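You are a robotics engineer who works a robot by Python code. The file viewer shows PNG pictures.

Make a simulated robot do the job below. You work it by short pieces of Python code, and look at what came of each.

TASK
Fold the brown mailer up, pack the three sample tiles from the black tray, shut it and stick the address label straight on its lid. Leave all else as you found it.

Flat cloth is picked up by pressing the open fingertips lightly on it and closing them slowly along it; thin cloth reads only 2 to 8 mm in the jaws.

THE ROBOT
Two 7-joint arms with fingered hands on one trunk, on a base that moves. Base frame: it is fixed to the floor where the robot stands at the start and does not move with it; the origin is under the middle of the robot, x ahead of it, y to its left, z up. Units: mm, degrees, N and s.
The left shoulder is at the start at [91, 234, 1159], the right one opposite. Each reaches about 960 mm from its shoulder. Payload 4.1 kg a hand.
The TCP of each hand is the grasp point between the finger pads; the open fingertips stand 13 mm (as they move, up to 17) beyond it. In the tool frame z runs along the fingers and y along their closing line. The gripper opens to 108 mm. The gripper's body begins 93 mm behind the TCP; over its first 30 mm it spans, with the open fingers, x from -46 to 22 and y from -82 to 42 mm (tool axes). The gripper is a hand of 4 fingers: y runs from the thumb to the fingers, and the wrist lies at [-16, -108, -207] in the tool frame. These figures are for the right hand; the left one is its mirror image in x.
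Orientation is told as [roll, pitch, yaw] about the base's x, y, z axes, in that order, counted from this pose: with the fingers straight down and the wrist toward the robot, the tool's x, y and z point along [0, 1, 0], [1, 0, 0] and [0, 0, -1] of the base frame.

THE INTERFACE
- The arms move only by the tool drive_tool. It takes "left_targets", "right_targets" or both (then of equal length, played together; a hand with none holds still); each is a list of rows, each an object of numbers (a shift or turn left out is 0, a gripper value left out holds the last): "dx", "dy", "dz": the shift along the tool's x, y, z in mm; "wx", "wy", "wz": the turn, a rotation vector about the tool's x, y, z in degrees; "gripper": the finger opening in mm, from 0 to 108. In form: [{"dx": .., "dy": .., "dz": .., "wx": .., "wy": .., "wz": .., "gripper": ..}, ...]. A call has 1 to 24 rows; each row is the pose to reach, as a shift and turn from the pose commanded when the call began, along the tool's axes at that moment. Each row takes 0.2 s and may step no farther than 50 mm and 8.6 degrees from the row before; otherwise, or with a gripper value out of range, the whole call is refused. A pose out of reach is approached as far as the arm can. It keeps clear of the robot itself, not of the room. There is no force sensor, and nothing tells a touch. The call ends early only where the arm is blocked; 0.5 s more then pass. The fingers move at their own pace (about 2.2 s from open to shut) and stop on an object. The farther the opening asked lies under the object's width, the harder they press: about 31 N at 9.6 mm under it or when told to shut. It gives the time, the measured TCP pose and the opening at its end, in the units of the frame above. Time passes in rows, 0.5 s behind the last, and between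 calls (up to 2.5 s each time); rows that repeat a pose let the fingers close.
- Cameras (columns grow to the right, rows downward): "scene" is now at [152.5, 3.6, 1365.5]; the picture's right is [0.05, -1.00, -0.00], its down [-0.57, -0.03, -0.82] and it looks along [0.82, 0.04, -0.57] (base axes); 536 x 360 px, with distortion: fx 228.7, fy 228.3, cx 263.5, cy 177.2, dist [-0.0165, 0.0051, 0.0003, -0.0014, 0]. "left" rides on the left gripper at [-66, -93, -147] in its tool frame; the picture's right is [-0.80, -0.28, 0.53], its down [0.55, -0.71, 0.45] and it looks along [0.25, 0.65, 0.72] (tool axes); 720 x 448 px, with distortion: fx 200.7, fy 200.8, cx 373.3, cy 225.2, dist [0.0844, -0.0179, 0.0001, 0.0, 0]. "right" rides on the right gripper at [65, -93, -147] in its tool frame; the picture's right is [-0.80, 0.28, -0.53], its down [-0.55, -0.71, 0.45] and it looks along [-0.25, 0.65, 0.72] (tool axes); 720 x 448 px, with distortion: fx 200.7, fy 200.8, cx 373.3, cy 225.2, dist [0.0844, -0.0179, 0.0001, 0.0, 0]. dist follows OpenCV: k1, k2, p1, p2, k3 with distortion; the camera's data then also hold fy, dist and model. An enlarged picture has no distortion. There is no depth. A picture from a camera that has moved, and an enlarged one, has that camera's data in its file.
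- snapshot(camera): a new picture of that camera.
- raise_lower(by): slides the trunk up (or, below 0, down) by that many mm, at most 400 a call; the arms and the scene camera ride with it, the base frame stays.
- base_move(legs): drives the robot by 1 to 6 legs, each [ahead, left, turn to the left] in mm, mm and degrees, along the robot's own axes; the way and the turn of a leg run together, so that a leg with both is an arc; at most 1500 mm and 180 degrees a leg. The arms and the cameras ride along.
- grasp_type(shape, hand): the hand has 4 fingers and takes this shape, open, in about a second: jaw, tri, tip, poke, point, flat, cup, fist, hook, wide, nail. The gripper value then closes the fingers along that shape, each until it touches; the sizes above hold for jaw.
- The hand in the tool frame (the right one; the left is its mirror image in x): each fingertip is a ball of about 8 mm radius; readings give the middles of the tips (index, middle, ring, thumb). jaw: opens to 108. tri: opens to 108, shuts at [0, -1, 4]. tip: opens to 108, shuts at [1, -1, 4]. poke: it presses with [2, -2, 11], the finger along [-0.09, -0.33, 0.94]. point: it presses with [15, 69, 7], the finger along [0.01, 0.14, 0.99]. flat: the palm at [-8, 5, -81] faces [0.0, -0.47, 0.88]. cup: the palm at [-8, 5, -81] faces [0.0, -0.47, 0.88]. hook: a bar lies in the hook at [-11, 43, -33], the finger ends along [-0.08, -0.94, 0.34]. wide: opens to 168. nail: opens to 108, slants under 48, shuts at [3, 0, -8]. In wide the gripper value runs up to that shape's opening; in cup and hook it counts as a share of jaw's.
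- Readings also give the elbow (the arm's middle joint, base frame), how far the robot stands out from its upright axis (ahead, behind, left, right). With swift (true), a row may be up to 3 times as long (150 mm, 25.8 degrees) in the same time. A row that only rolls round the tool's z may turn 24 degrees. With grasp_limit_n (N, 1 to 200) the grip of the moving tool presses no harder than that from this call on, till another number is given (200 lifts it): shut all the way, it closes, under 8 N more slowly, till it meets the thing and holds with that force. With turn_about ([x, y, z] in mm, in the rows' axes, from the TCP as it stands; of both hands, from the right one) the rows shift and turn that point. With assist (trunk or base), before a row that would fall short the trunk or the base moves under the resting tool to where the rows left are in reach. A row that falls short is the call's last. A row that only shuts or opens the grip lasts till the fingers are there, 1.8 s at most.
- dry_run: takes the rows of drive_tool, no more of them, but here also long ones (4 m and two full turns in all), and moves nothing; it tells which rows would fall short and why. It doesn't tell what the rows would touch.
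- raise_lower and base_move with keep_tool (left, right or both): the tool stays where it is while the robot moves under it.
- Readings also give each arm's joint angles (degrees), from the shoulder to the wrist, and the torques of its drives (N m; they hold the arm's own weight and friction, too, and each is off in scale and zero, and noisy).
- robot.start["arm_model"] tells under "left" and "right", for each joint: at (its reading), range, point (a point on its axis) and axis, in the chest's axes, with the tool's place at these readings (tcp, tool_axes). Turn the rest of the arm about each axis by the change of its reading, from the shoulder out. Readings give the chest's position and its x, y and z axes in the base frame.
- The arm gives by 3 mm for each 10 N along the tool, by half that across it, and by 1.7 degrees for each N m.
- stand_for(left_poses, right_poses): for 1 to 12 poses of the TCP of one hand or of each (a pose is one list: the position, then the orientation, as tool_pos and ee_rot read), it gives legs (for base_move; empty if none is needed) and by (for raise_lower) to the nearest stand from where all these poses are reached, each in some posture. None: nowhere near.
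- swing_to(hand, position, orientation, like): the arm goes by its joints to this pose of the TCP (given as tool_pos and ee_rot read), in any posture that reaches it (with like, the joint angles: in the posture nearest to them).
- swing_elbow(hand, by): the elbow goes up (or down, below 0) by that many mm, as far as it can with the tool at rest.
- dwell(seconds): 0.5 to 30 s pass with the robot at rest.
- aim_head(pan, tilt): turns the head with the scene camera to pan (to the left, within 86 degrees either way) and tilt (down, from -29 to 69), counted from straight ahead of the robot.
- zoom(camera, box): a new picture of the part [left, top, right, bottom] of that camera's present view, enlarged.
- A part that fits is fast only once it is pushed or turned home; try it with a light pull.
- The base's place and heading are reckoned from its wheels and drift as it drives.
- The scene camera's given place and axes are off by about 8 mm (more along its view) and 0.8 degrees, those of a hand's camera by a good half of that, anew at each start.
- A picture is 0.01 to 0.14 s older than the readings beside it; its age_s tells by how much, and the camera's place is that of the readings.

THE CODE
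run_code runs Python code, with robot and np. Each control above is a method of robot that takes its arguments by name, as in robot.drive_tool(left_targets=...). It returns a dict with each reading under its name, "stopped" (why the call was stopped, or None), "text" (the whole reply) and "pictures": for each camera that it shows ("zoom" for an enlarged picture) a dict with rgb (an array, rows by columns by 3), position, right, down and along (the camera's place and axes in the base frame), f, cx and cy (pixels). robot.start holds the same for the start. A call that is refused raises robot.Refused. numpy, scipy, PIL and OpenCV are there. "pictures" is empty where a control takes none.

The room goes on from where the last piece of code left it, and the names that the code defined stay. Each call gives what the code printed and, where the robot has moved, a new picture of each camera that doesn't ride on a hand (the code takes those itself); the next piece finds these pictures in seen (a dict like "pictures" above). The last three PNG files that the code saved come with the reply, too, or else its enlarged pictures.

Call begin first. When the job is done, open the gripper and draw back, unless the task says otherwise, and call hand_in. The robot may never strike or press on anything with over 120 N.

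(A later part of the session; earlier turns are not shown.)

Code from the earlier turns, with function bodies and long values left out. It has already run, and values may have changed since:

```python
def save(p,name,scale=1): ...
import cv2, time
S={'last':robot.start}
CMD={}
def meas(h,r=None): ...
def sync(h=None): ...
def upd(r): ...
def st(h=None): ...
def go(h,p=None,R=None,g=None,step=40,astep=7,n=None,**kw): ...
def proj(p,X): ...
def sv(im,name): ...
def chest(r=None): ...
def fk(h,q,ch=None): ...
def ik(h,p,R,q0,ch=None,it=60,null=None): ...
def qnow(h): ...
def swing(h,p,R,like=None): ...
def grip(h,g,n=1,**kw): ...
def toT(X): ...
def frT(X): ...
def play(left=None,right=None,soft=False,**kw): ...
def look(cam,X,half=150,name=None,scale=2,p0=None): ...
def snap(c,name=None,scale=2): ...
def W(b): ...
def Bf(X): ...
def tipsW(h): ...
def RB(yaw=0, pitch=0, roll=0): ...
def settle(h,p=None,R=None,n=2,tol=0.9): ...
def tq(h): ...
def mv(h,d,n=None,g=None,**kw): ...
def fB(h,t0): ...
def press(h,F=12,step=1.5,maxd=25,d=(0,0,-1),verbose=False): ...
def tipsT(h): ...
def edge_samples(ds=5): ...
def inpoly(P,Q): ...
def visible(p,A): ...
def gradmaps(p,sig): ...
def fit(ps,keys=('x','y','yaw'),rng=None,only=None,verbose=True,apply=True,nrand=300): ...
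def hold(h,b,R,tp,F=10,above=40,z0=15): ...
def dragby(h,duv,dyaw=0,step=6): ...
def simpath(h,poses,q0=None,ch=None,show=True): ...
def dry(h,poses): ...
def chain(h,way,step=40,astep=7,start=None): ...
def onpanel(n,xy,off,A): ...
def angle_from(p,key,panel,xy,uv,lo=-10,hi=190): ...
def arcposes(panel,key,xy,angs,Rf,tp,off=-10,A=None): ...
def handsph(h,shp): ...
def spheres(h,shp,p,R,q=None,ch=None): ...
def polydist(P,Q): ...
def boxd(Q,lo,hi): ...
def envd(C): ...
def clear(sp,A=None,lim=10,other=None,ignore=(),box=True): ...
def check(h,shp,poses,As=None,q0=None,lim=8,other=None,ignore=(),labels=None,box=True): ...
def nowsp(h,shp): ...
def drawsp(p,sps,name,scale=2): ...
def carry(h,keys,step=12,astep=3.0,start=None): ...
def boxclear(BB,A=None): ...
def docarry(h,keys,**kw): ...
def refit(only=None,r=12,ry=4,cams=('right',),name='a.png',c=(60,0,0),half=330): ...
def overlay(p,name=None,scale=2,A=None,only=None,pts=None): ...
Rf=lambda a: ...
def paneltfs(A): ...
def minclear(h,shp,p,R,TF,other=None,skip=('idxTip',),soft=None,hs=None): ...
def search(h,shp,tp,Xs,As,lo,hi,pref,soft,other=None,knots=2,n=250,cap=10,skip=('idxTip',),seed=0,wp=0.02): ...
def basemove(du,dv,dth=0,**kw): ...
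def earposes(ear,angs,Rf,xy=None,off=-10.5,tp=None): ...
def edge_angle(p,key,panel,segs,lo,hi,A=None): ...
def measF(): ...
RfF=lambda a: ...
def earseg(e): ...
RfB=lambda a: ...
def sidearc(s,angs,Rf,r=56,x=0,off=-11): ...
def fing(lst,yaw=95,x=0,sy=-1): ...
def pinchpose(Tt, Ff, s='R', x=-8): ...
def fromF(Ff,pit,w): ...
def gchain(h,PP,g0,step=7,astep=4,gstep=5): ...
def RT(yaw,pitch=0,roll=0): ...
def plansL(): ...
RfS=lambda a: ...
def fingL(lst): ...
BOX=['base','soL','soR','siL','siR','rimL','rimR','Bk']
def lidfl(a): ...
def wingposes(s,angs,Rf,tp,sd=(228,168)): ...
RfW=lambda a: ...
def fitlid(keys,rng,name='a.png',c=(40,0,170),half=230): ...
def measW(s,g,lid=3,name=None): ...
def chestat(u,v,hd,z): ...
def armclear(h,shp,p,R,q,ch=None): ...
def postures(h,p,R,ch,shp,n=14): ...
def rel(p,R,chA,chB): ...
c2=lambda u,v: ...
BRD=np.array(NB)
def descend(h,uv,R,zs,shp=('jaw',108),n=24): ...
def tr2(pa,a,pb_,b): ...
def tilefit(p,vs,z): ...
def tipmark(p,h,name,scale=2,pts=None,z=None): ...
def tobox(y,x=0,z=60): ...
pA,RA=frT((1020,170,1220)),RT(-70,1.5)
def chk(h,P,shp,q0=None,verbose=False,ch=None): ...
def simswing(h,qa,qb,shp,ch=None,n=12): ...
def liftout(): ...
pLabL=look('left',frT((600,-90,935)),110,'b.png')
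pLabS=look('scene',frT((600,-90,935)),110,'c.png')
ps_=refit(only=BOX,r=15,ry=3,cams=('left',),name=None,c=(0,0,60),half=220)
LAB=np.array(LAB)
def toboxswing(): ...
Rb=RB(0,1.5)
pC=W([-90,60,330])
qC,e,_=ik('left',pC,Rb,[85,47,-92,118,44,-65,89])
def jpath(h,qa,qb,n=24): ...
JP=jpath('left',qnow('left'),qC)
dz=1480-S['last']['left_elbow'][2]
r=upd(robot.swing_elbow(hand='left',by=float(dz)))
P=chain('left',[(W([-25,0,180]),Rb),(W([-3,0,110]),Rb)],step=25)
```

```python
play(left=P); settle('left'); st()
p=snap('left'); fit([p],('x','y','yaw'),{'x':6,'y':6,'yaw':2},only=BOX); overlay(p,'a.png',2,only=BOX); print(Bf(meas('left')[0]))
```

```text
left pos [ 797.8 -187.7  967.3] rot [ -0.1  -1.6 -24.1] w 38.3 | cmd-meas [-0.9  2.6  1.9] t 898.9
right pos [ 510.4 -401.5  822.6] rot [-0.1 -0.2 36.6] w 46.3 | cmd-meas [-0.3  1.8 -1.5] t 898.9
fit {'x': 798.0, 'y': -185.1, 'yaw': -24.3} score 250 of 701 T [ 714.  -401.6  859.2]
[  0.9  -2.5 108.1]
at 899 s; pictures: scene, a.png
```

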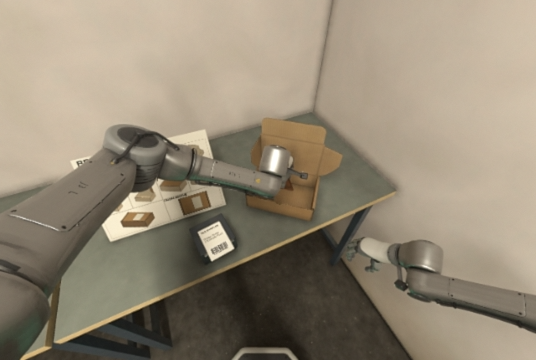

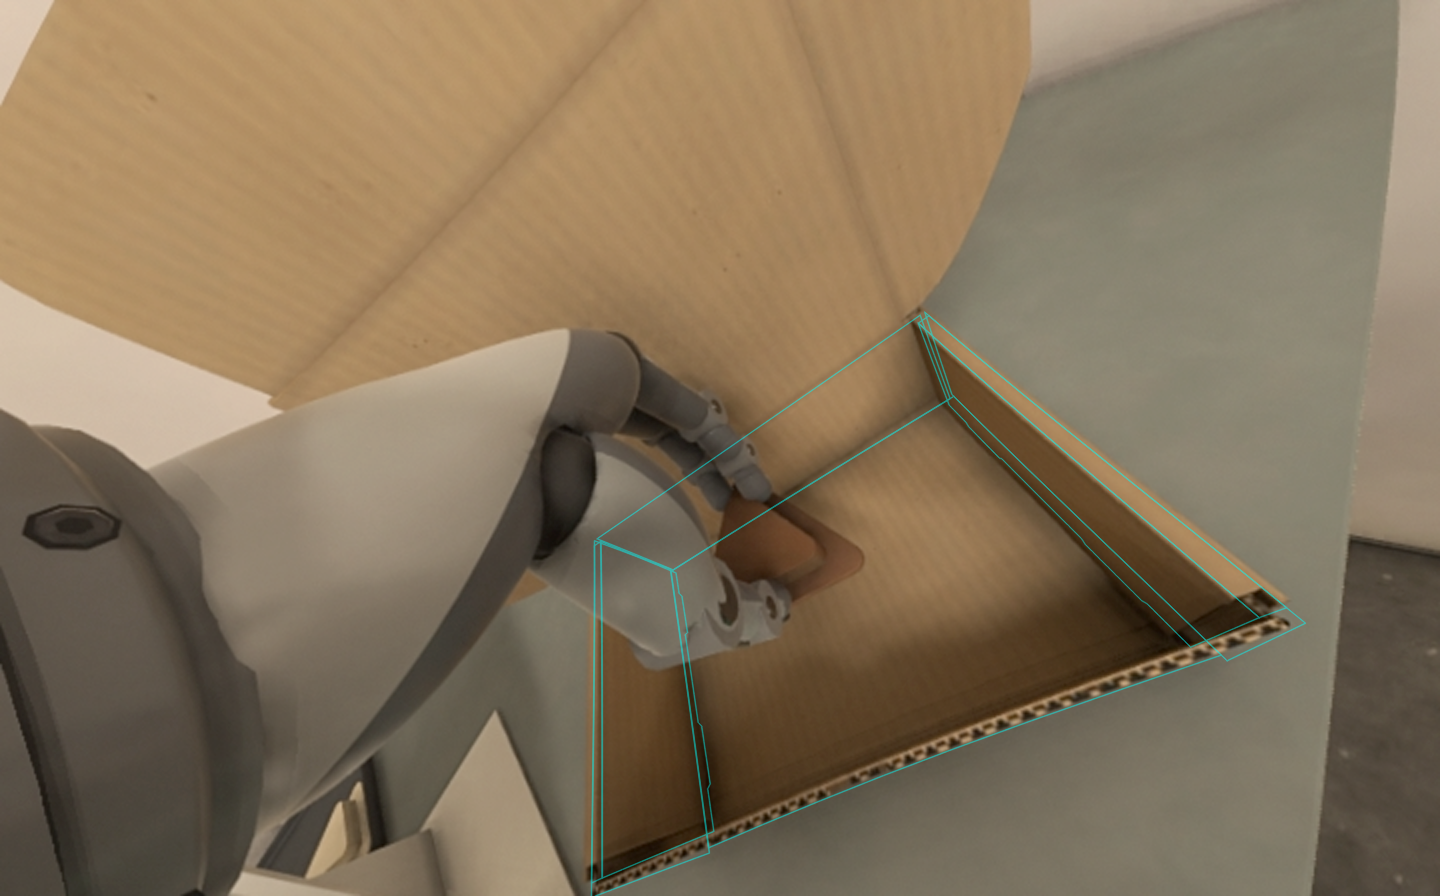

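```python
def setdown(x,y,gopen=58,R=None):
    R=RB(0,1.5) if R is None else R
    go('left',W([x,y,60]),R,step=15); settle('left',W([x,y,26]),R); mv('left',[0,0,-3])
    press('left',F=3,step=1.2,maxd=14,verbose=True)
    mv('left',[0,0,0.8]); grip('left',gopen,3); print(S['last']['left_width'])
    play(left=chain('left',[(W([x,y,45]),R)],step=8)+chain('left',[(W([x-3,y,120]),R)],step=20,start=(W([x,y,45]),R)))
setdown(-7,0)
p=snap('left'); overlay(p,'a.png',2,only=BOX)
```

```text
[-6.1  0.1 21.7] [ 2.6 -1.2 -2.3]
[-8.9 -1.1 21.2] [ 3.3 -0.9 -2.1]
[-6.1 -1.6 20.1] [-1.7  0.4  0.5]
[-6.  -1.1 19.9] [-0.2  0.9 -2.8]
[-6.2 -1.1 19.8] [-0.1  1.1 -6. ]
press left [-6.2 -1.1 19.8] cmd [-7.  0. 17.] f [-0.1  1.1 -6. ] tips z [16.9 16.6 90.4 17. ]
61.2
at 911 s; pictures: scene, a.png
```

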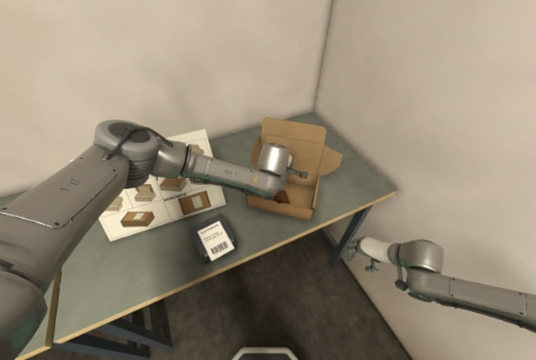

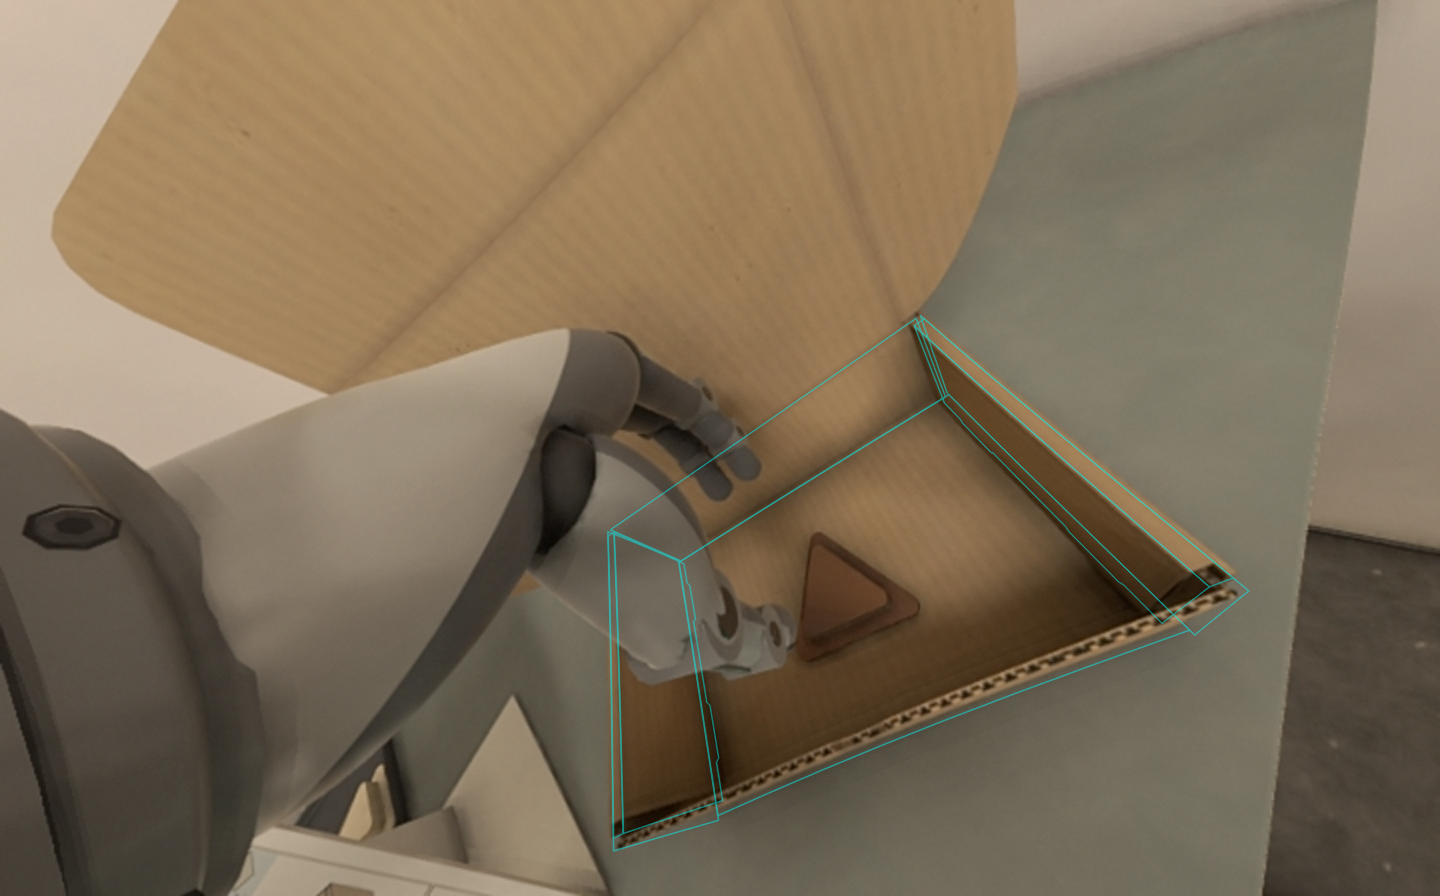

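```python
chTray=chestat(445.5,-41.8,-8.5,1422)
pA2,RA2=rel(pA,RA,chTray,chest()); print(toT(pA2))
back=[(W([-25,0,180]),Rb),(pC,Rb)]+JP[2::3][::-1][1:]+[(pA2,RA2)]
P=chain('left',back,step=40,astep=6); q=chk('left',P,('jaw',60))
play(left=P); print(qnow('left'),toT(S['last']['left_elbow']))
```

```text
[ 675.7  169.4 1212. ]
err 0.1 margin j3:0 clear 227 table palm q [ 120.  118. -143.  113.  -53.   38.  124.] elbow [ 407.  484. 1514.]
[ 104.1  116.2 -129.7  114.2  -48.8   36.   121.2] [ 408.2  482.4 1528.9]
at 917 s; pictures: scene
```

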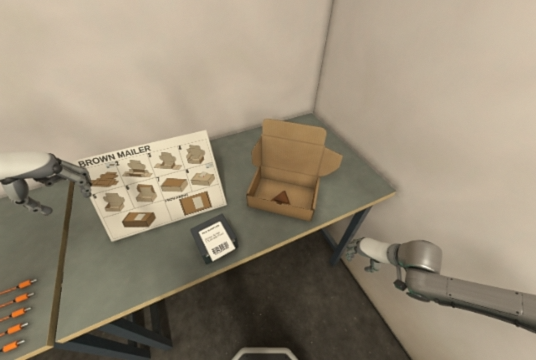

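```python
basemove(348,-2,0,keep_tool='right'); print(chest()[0])
r=upd(robot.aim_head(pan=20,tilt=55))
pb=look('scene',frT((860,20,1000)),260,'c.png'); print(proj(pb,BRD)*2)
P=chain('left',[(frT((1100,150,1200)),RT(-78,1.5)),(frT((1100,120,1050)),RT(-78,1.5)),(frT((1098,85,935)),RT(-76,1.5)),(frT((1079,78,905)),RT(-65,1.5)),(frT((1079,78,880)),RT(-65,1.5))],step=35,astep=6); chk('left',P,('jaw',70),verbose=True)
```

```text
None [] [439.1, 80.8, -7.9] T [444.1 -45.7   0. ]
[ 440.1   78.5 1419.6]
[[804.2 438.7]
 [252.1 455.2]
 [152.6  94.1]
 [821.7  77.5]]
[1045.6  160.6 1209.4] [ 105.  110. -133.  109.  -40.   35.  113.] 0 121 wallB palm
[1072.8  155.3 1204.7] [ 103.  105. -134.  104.  -32.   36.  104.] 0 94 wallB palm
[1100.  150. 1200.] [ 101.  100. -133.   99.  -24.   37.   96.] 0 67 wallB palm
[1100.  144. 1170.] [  96.   97. -133.  100.  -20.   33.   91.] 0 67 wallB palm
[1100.  138. 1140.] [  91.   95. -132.  100.  -15.   29.   85.] 0 67 wallB palm
[1100.  132. 1110.] [  85.   92. -129.  100.  -10.   26.   80.] 0 66 wallB wrist
[1100.  126. 1080.] [  79.   90. -126.  100.   -5.   23.   75.] 0 63 wallB wrist
[1100.  120. 1050.] [  73.   87. -122.   99.   -1.   20.   70.] 0 60 wallB wrist
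[1099.5  111.3 1021.2] [  68.   84. -118.   98.    2.   18.   66.] 0 58 board cam
[1099.   102.5  992.5] [  63.   81. -114.   96.    5.   15.   63.] 0 42 board cam
[1098.5   93.8  963.7] [  58.   78. -111.   94.    7.   13.   60.] 0 37 board cam
[1098.   85.  935.] [  53.   75. -107.   92.    9.   12.   58.] 0 44 board cam
[1088.5   81.5  920. ] [  47.   75. -100.   95.   11.    5.   57.] 0 36 board cam
[1079.   78.  905.] [ 39.  74. -91.  97.  11.  -2.  58.] 0 26 board fore
[1079.   78.  880.] [ 36.  71. -89.  93.  10.  -1.  56.] 0 16 board fore
err 0.1 margin j3:13 clear 16 board fore q [ 36.  71. -89.  93.  10.  -1.  56.] elbow [ 890.  381. 1314.]
at 926 s; pictures: scene, c.png
```

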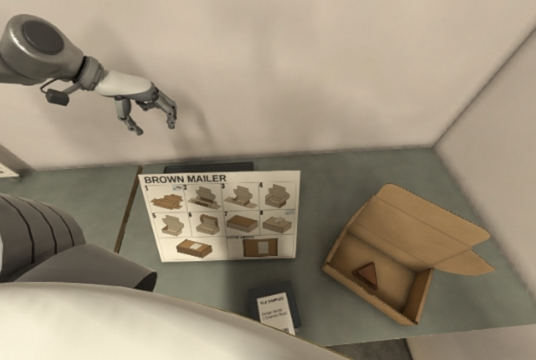

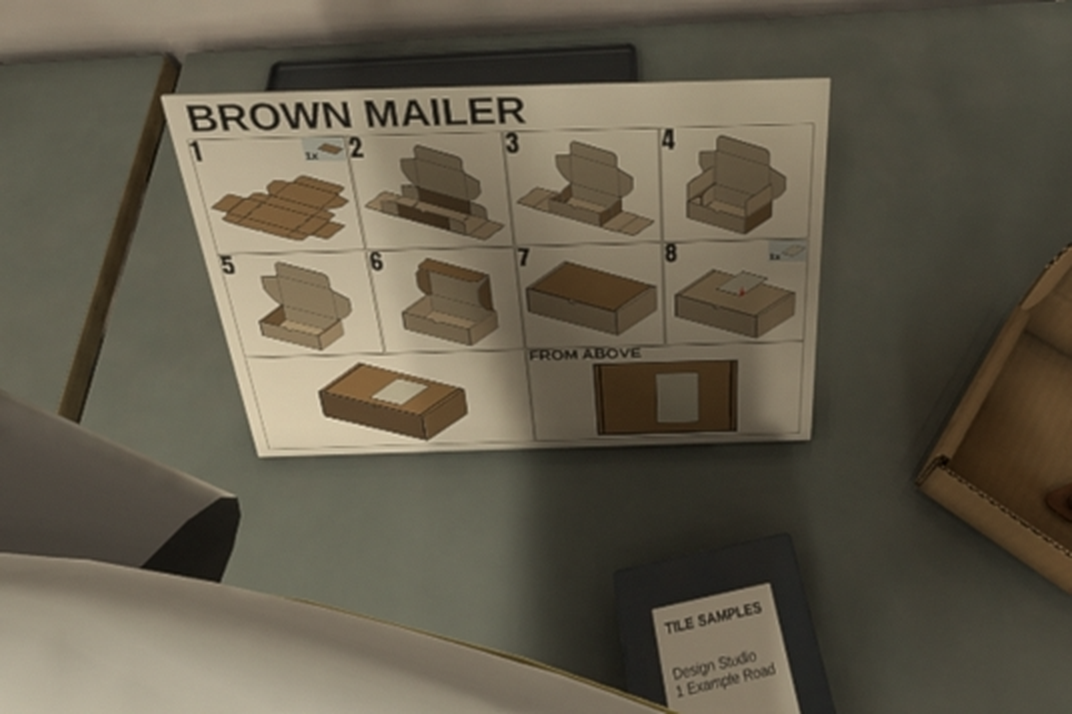

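```python
BRD=BRD+frT([-1,-5,0])
play(left=P[:12]); st(); print(qnow('left'),toT(S['last']['left_elbow']))
pt6=look('left',frT((1081,68,870)),60,'a.png')
pt7=look('left',frT((1054,-34,870)),70,'b.png')
for o in postures('left',frT((1078,74,880)),RT(-65,1.5),None,('jaw',60),30)[:10]:
    print(o,toT(fk('left',o[-1])[2][3]).round())
```

```text
left pos [1029.5  391.1  935.8] rot [  0.3  -1.2 -59.8] w 58.5 | cmd-meas [ 0.5 -1.3 -0.8] t 929.1
right pos [ 508.3 -405.2  822. ] rot [-0.1 -0.1 36.9] w 46.3 | cmd-meas [-0.7  0.6  0. ] t 929.1
[  50.3   76.2 -102.7   91.1   -2.    13.    66.9] [ 912.6  372.3 1377.2]
(23, 43, 'board', 'cam', [69.0, 65.0, -124.0, 100.0, 135.0, 13.0, -47.0]) [ 971.  289. 1400.]
(40, 19, 'board', 'fore', [36.0, 70.0, -89.0, 89.0, -12.0, 3.0, 79.0]) [ 893.  378. 1309.]
(40, 19, 'board', 'fore', [36.0, 71.0, -89.0, 90.0, -6.0, 1.0, 73.0]) [ 892.  382. 1314.]
(40, 5, 'board', 'fore', [11.0, 57.0, -35.0, 79.0, -88.0, 34.0, 129.0]) [ 813.  386. 1205.]
(0, 43, 'board', 'cam', [63.0, 67.0, -111.0, 88.0, -164.0, -3.0, -112.0]) [ 960.  307. 1384.]
(40, -9, 'board', 'fore', [13.0, 62.0, -45.0, 101.0, 60.0, -30.0, -8.0]) [ 823.  399. 1231.]
(12, -18, 'board', 'fore', [65.0, -7.0, 133.0, 97.0, 152.0, 93.0, 37.0]) [ 878.  -72. 1227.]
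(40, -34, 'board', 'fore', [2.0, 42.0, -15.0, 101.0, 57.0, -54.0, -27.0]) [ 749.  351. 1129.]
(34, -35, 'board', 'fore', [5.0, 13.0, 15.0, 99.0, 41.0, -81.0, -50.0]) [ 705.  199. 1051.]
(27, -36, 'board', 'fore', [9.0, 5.0, 24.0, 98.0, 35.0, -88.0, -58.0]) [ 707.  143. 1047.]
at 929 s; pictures: scene, a.png, b.png
```

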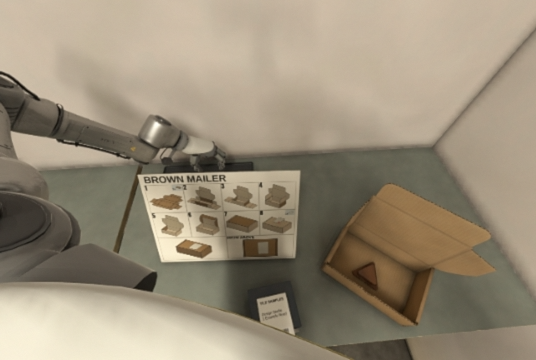

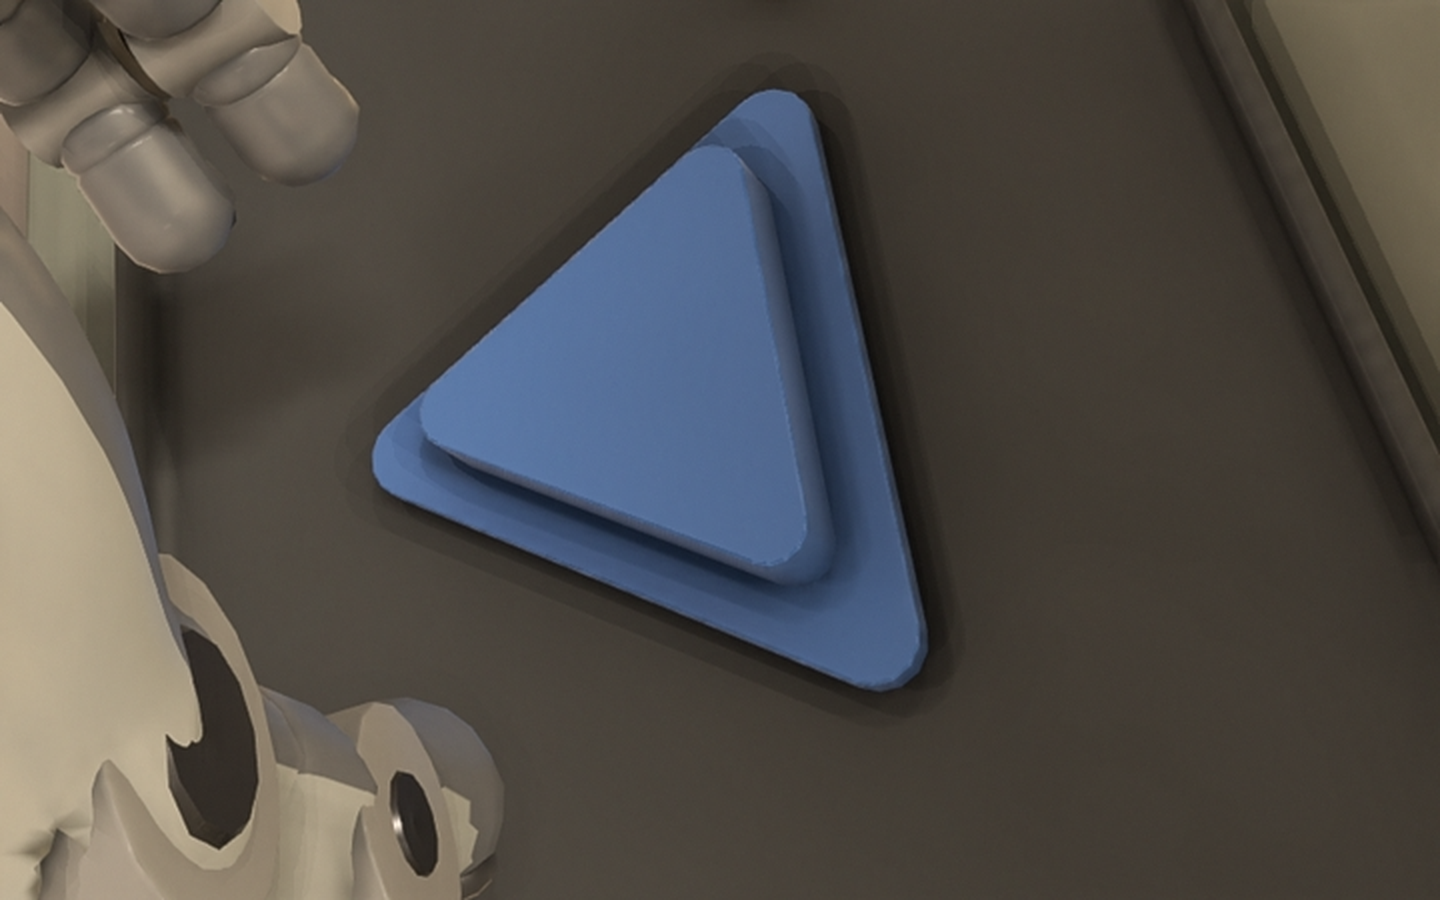

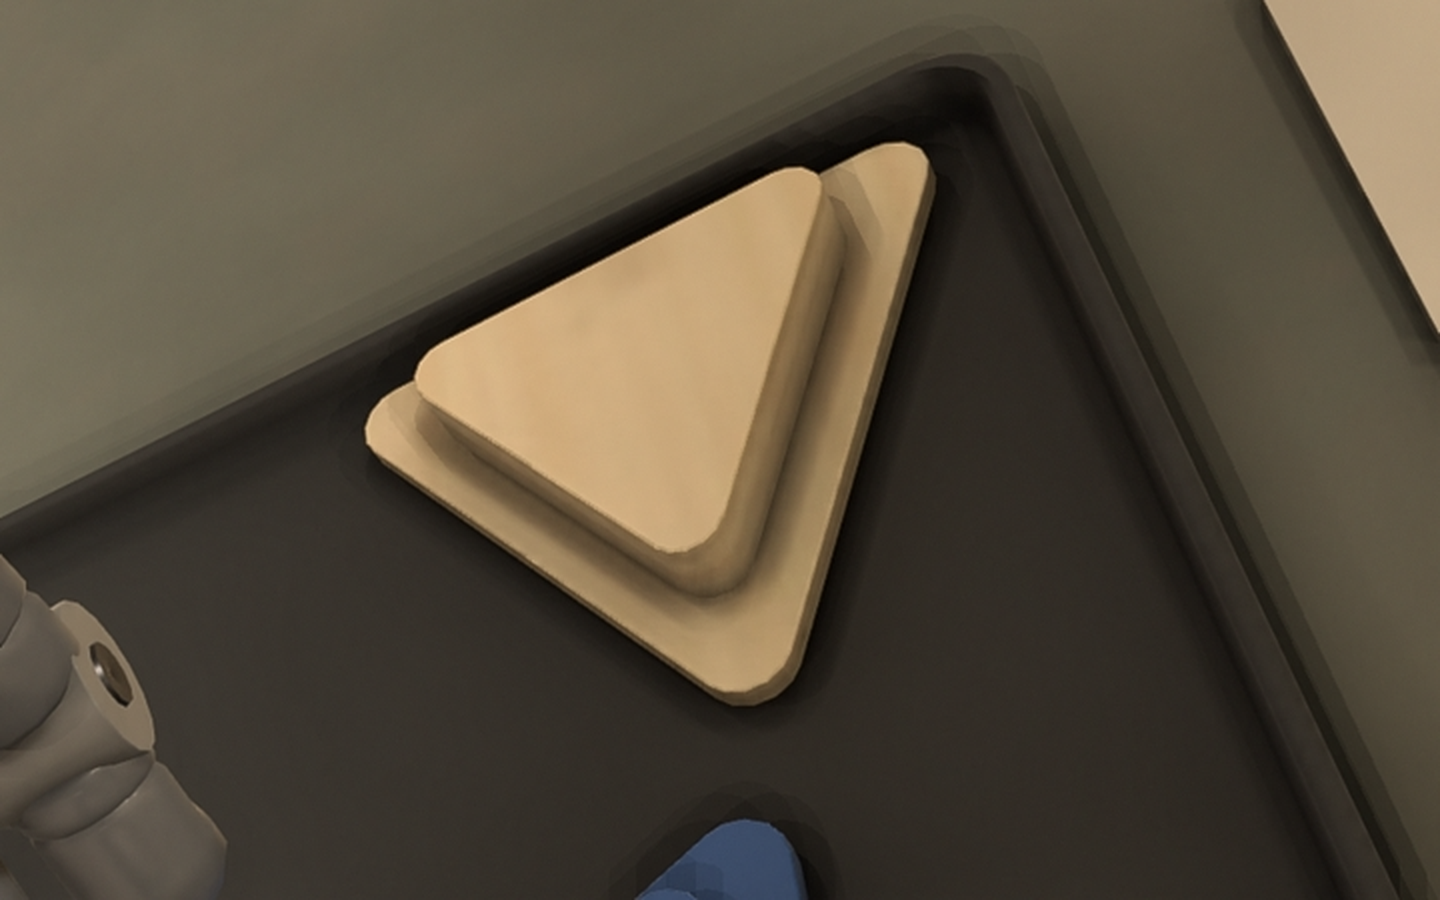

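```python
cBl,aBl=tilefit(pt6,[(421,418),(722,147),(792,558)],878.8)
cTn,aTn=tilefit(pt7,[(416,374),(812,171),(685,550)],878.8)
cz=chest()[0][2]
for du,dv,dth in [(0,0,0),(30,0,0),(45,0,0),(30,-40,0),(30,40,0),(20,0,-12),(30,0,-12)]:
    ch2=chestat(444+du,-46+dv,-8+dth,cz); q0=ik('left',*CMD['left'][:2],qnow('left'),ch2)[0]
    for yw in (-65,-71):
        P=chain('left',[(frT((1078,74,905)),RT(yw,1.5)),(frT((1078,74,880)),RT(yw,1.5))],step=12,astep=3); print(du,dv,dth,yw,end=' ');chk('left',P,('jaw',60),q0=q0,ch=ch2)
```

```text
[1080.9   66.7  878.8] [31.5 31.6 31.6] [  -4.1 -124.   115.9]
[1053.   -33.1  878.8] [31.4 31.9 31.1] [ -28.6 -149.6   90.1]
0 0 0 -65 err 0.0 margin j3:46 clear 18 board fore q [ 36.  70. -90.  92.  -0.  -0.  67.] elbow [ 893.  381. 1313.]
0 0 0 -71 err 0.0 margin j3:45 clear 30 board fore q [ 40.  70. -94.  89.  -0.   6.  64.] elbow [ 902.  374. 1319.]
30 0 0 -65 err 0.0 margin j4:43 clear 22 board fore q [ 32.  72. -87.  97.  -2.  -4.  67.] elbow [ 909.  395. 1309.]
30 0 0 -71 err 0.0 margin j4:45 clear 34 board fore q [ 36.  72. -91.  95.  -2.   2.  64.] elbow [ 918.  389. 1317.]
45 0 0 -65 err 0.0 margin j4:41 clear 24 board fore q [ 30.  72. -85.  99.  -4.  -6.  67.] elbow [ 916.  402. 1307.]
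45 0 0 -71 err 0.0 margin j4:43 clear 36 board fore q [ 33.  72. -89.  97.  -3.  -0.  64.] elbow [ 926.  395. 1315.]
30 -40 0 -65 err 0.0 margin j4:44 clear 17 board fore q [ 27.  75. -83.  96.   1.  -0.  62.] elbow [ 890.  375. 1316.]
30 -40 0 -71 err 0.0 margin j4:46 clear 29 board fore q [ 31.  75. -88.  94.   0.   5.  59.] elbow [ 902.  368. 1324.]
30 40 0 -65 err 0.0 margin j4:43 clear 28 board fore q [ 37.  68. -91.  97.  -4.  -7.  72.] elbow [ 928.  411. 1304.]
30 40 0 -71 err 0.0 margin j3:44 clear 36 board cam q [ 40.  68. -94.  95.  -4.  -2.  69.] elbow [ 936.  405. 1311.]
20 0 -12 -65 err 0.0 margin j4:39 clear 18 board fore q [  2.  78. -58. 101.   6.  -4.  55.] elbow [ 899.  389. 1311.]
20 0 -12 -71 err 0.0 margin j4:41 clear 31 board fore q [  7.  79. -64.  99.   6.   1.  53.] elbow [ 914.  380. 1322.]
30 0 -12 -65 err 0.0 margin j4:37 clear 19 board fore q [ -0.  77. -56. 102.   5.  -5.  55.] elbow [ 903.  393. 1309.]
30 0 -12 -71 err 0.0 margin j4:39 clear 32 board fore q [  5.  79. -62. 100.   5.   0.  53.] elbow [ 918.  385. 1321.]
at 929 s; pictures: none, as the robot has not moved
```

```python
def above_a(c,apex,yaw,roll=-2.5,g=64):
    R=RT(yaw,1.5,roll); Rh=RT(yaw); d=np.radians(apex-yaw); cx=3.0-24.5*np.sin(d)*0.8
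    X=c-cx*Rh[:,0]-6.4*Rh[:,1]; X[2]=903
    P=chain('left',[(X+[0,0,15],R,g),(X,R,g)],step=12,astep=3); chk('left',P+[(X-[0,0,24],R)],('jaw',60)); play(left=P); settle('left',X,R)
    print(qnow('left'),armclear('left',('jaw',60),*meas('left'),qnow('left')),toT(tipsW('left')))
    return X,R
X,R=above_a(cBl,116,-68)
pt4=look('left',cBl+[0,0,5],60); tipmark(pt4,'left','a.png',z=878.8,pts=[cBl])
ps=look('scene',frT((980,170,1130)),130,'b.png')
```

```text
err 0.0 margin j3:45 clear 28 board cam q [ 39.  70. -94.  90.   1.   5.  67.] elbow [ 901.  372. 1318.]
[ 42.7  73.5 -96.1  93.6   1.2   4.7  68.2] (np.float64(33.91426174397325), 'board', np.str_('cam')) [[1081.5   29.1  902.6]
 [1098.1   37.4  902. ]
 [1098.8   90.   963. ]
 [1062.6  106.9  900.5]]
at 932 s; pictures: scene, a.png, b.png
```

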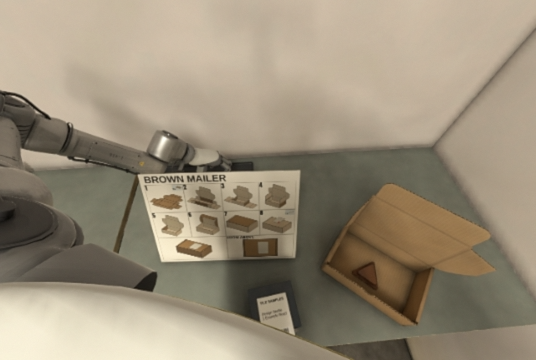

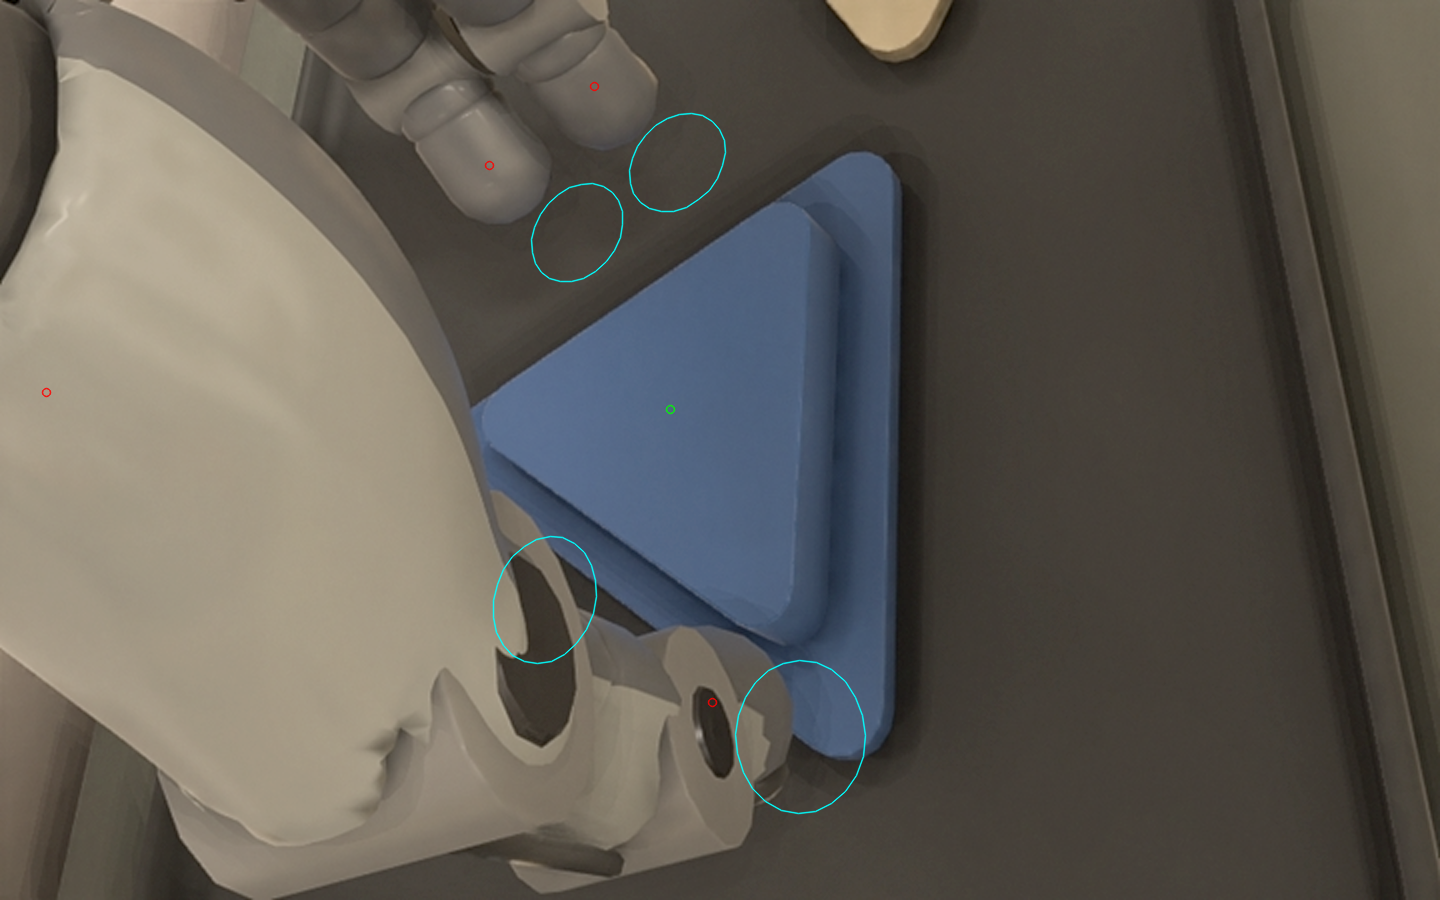

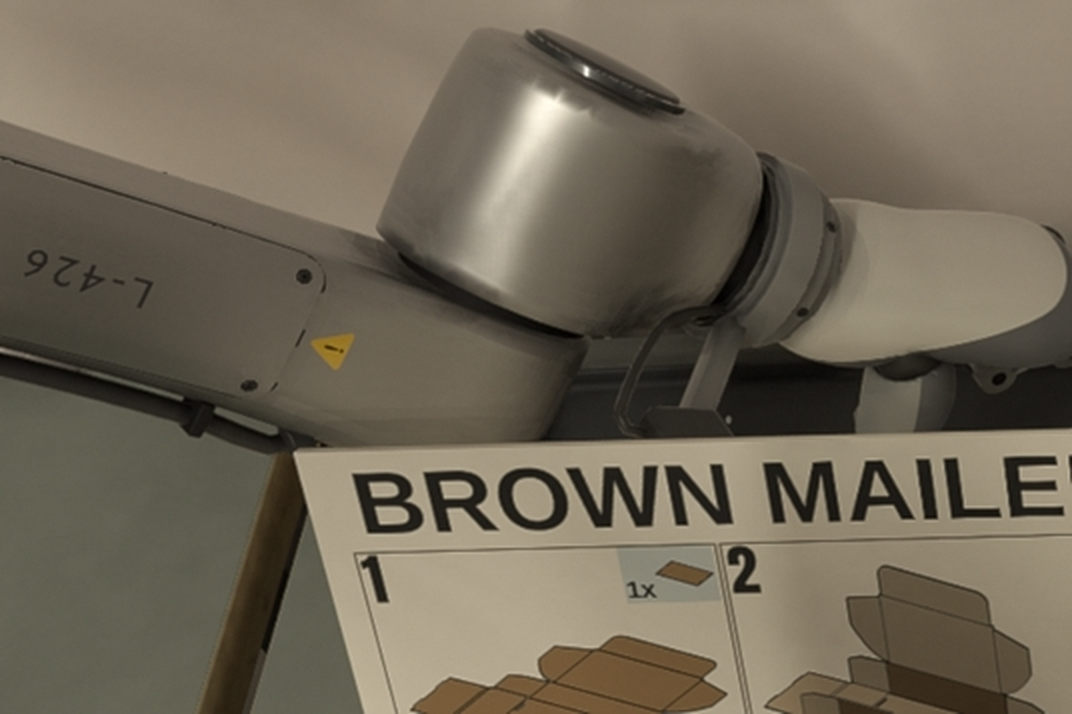

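```python
t,Rt,PP,AX=fk('left',qnow('left')); print(toT(PP),toT(AX[5]),toT(AX[4]))
im=cv2.resize(ps['rgb'],None,fx=2,fy=2,interpolation=cv2.INTER_CUBIC); im=np.clip(255*(im/255.)**0.7,0,255).astype(np.uint8)
e1=AX[4]; e2=np.cross(AX[5],e1)
for s in range(-100,101,20):
    uv=(proj(ps,PP[5]+s*AX[5])[0]*2).astype(int); cv2.circle(im,tuple(int(a) for a in uv),3,(255,0,0),-1); cv2.putText(im,str(s),(int(uv[0])+5,int(uv[1])),0,.45,(255,255,0),1)
for s in (-80,-60,-40,-20,0,20,40,60,80):
    C=np.array([PP[5]+s*AX[5]+42*(np.cos(a)*e1+np.sin(a)*e2) for a in np.linspace(0,2*np.pi,40)]); 
    if s in(-80,-40,40,80): cv2.polylines(im,[(proj(ps,C)*2).astype(np.int32)],True,(0,255,255),1,cv2.LINE_AA)
for b in BRD[2:]: cv2.circle(im,tuple(int(a) for a in proj(ps,b)[0]*2),4,(0,255,0),1)
sv(im,'a.png')
pr=look('right',frT((980,200,1130)),130,'b.png')
```

```text
[[ 574.5   74.8 1418.6]
 [ 617.7  134.2 1424.1]
 [ 700.4  212.1 1407.6]
 [ 903.2  378.2 1343.8]
 [ 954.2  341.7 1253.1]
 [1054.4  186.3 1110.1]
 [1065.5  153.8 1067.1]] [-0.6  0.5 -0.6] [-0.3  0.5  0.8]
at 932 s; pictures: a.png, b.png
```

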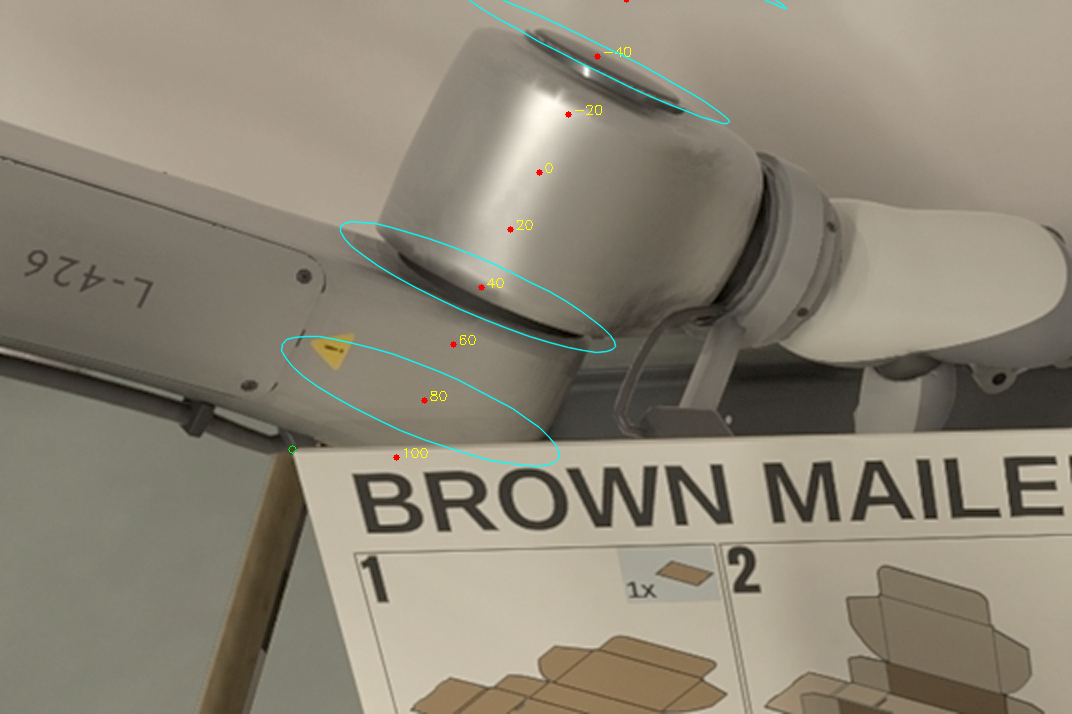

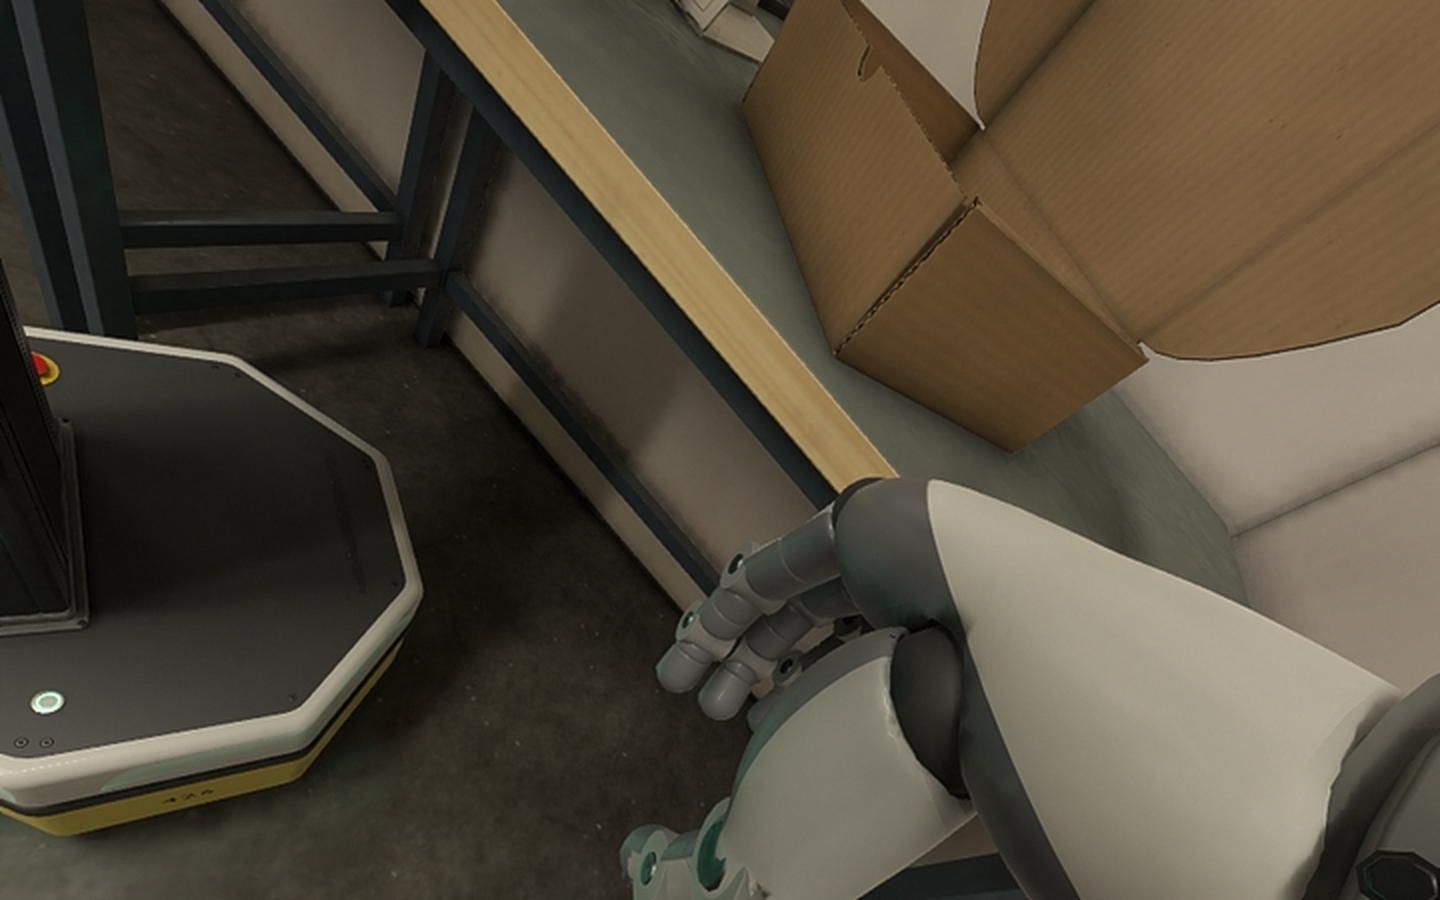

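```python
def spheres(h,shp,p,R,q=None,ch=None):
    N,A=handsph(h,shp); C=p+A[:,:3]@R.T; r=A[:,3]
    if q is not None:
        t,Rt,P,Ax=fk(h,q,ch); a=Ax[4]*np.sign(Ax[4]@(P[5]-P[4])); E=P[4]+a*(a@(P[5]-P[4])); o=E-P[5]; o/=np.linalg.norm(o)
        ex=[(P[5]+s*o,46,'wrist') for s in(-8,20)]
        ex+=[(P[4]+(E-P[4])*s,41,'fore') for s in np.linspace(0,1,10)]+[(P[4]+(E-P[4])*s+o*46,9,'fore') for s in np.linspace(0,.85,14)]
        ex+=[(P[3],68,'elbow'),((P[3]+P[4])/2,55,'elbow')]+[(P[2]+(P[3]-P[2])*s,62,'upper') for s in (0,.33,.66)]
        C=np.vstack([C,[e[0] for e in ex]]); r=np.r_[r,[e[1] for e in ex]]; N=N+[e[2] for e in ex]
    return np.array(N),C,r
N_,C_,r_=nowsp('left',('jaw',64)); im=cv2.resize(ps['rgb'],None,fx=2,fy=2,interpolation=cv2.INTER_CUBIC); im=np.clip(255*(im/255.)**0.7,0,255).astype(np.uint8)
for n_,c_,rr in zip(N_,C_,r_):
    if n_ in('fore','wrist','cam','flange'):
        d=np.linalg.norm(c_-ps['position']); uv=proj(ps,c_)[0]*2; cv2.circle(im,(int(uv[0]),int(uv[1])),int(2*ps['f']*rr/d),(0,255,255),1,cv2.LINE_AA)
sv(im,'a.png')
D=envd(C_)['board']-r_; print('now fore',D[N_=='fore'].round())
q=ik('left',X-[0,0,24],R,qnow('left'))[0]; N_,C_,r_=spheres('left',('jaw',60),X-[0,0,24],R,q); D=envd(C_)['board']-r_; print('grasp fore',D[N_=='fore'].round())
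```

```text
now fore [133. 109.  87.  65.  45.  29.  19.  19.  28.  43. 165. 152. 138. 125. 112. 100.  88.  77.  67.  59.  54.  51.  50.  52.]
grasp fore [110.  88.  66.  46.  29.  19.  18.  26.  40.  56. 147. 134. 121. 109.  97.  87.  77.  69.  63.  58.  55.  54.  56.  60.]
at 932 s; pictures: a.png
```

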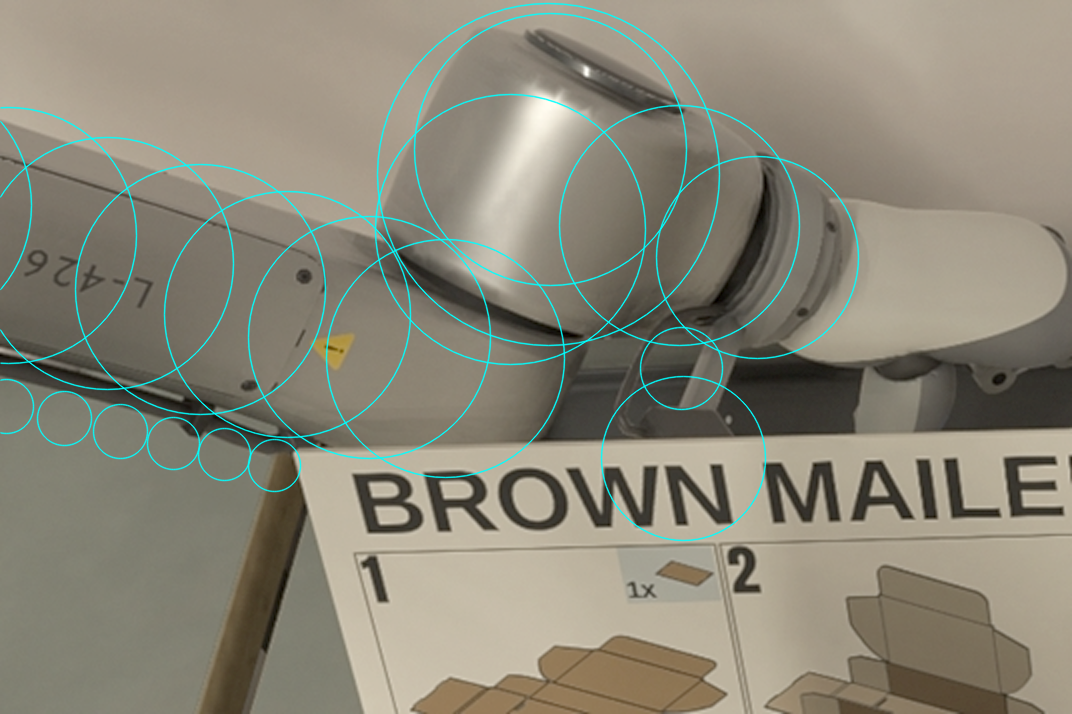

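```python
def pick(X,R,g=58,F=14):
    X=X.copy(); X[2]=889; go('left',X,R,step=8); X[2]=885; go('left',X,R,g=g); grip('left',g,1)
    t0=tq('left')
    for i in range(9):
        mv('left',[0,0,-1]); f=fB('left',t0); m=meas('left')[0]; print(CMD['left'][0][2].round(1),m,f,tipsW('left')[[0,1,3],2])
        if f[2]<-3.5 or CMD['left'][0][2]<878.5: break
    mv('left',[0,0,1.2])
    grip('left',30,1,grasp_limit_n=F); grip('left',30,3); print(meas('left')[0],S['last']['left_width'],tipsT('left'))
    pa=look('left',meas('left')[0],60)
    go('left',CMD['left'][0]+frT([3,0,16]),step=5); grip('left',30,3); print(meas('left')[0],S['last']['left_width'],tipsT('left'))
    pb_=look('left',meas('left')[0],60); return pa,pb_
pa,pb_=pick(X,R)
save(pa,'a.png',1.5); save(pb_,'b.png',1.5)
```

```text
884.0 [1011.9  369.9  885.8] [ 0.6 -0.1 -0.4] [883.1 881.9 882.2]
883.0 [1011.3  369.8  885. ] [ 0.4  0.1 -1.4] [882.3 881.1 881.4]
882.0 [1010.6  368.3  884.7] [ 0.1 -0.2 -0.1] [882.  880.8 881.1]
881.0 [1013.   369.6  882.7] [ 0.2 -0.  -0.2] [880.  878.8 879.1]
880.0 [1010.9  368.9  881.5] [-1.5  0.1  1.4] [878.8 877.6 877.9]
879.0 [1010.8  369.6  880.5] [ 1.7  0.1 -2.4] [877.8 876.6 876.9]
878.0 [1011.8  369.2  880.1] [ 0.5 -0.1 -0.3] [877.4 876.2 876.5]
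[1011.5  368.1  880.2] 29.3 [[ -8.9  22.8   4.8]
 [ 10.1  23.3   3.7]
 [ 27.2  -8.3 -60.3]
 [  1.8 -23.3   2.9]]
[1013.1  370.5  897. ] 29.3 [[ -8.9  22.8   4.8]
 [ 10.1  23.3   3.7]
 [ 27.2  -8.3 -60.3]
 [  1.8 -23.3   2.9]]
at 941 s; pictures: scene, a.png, b.png
```

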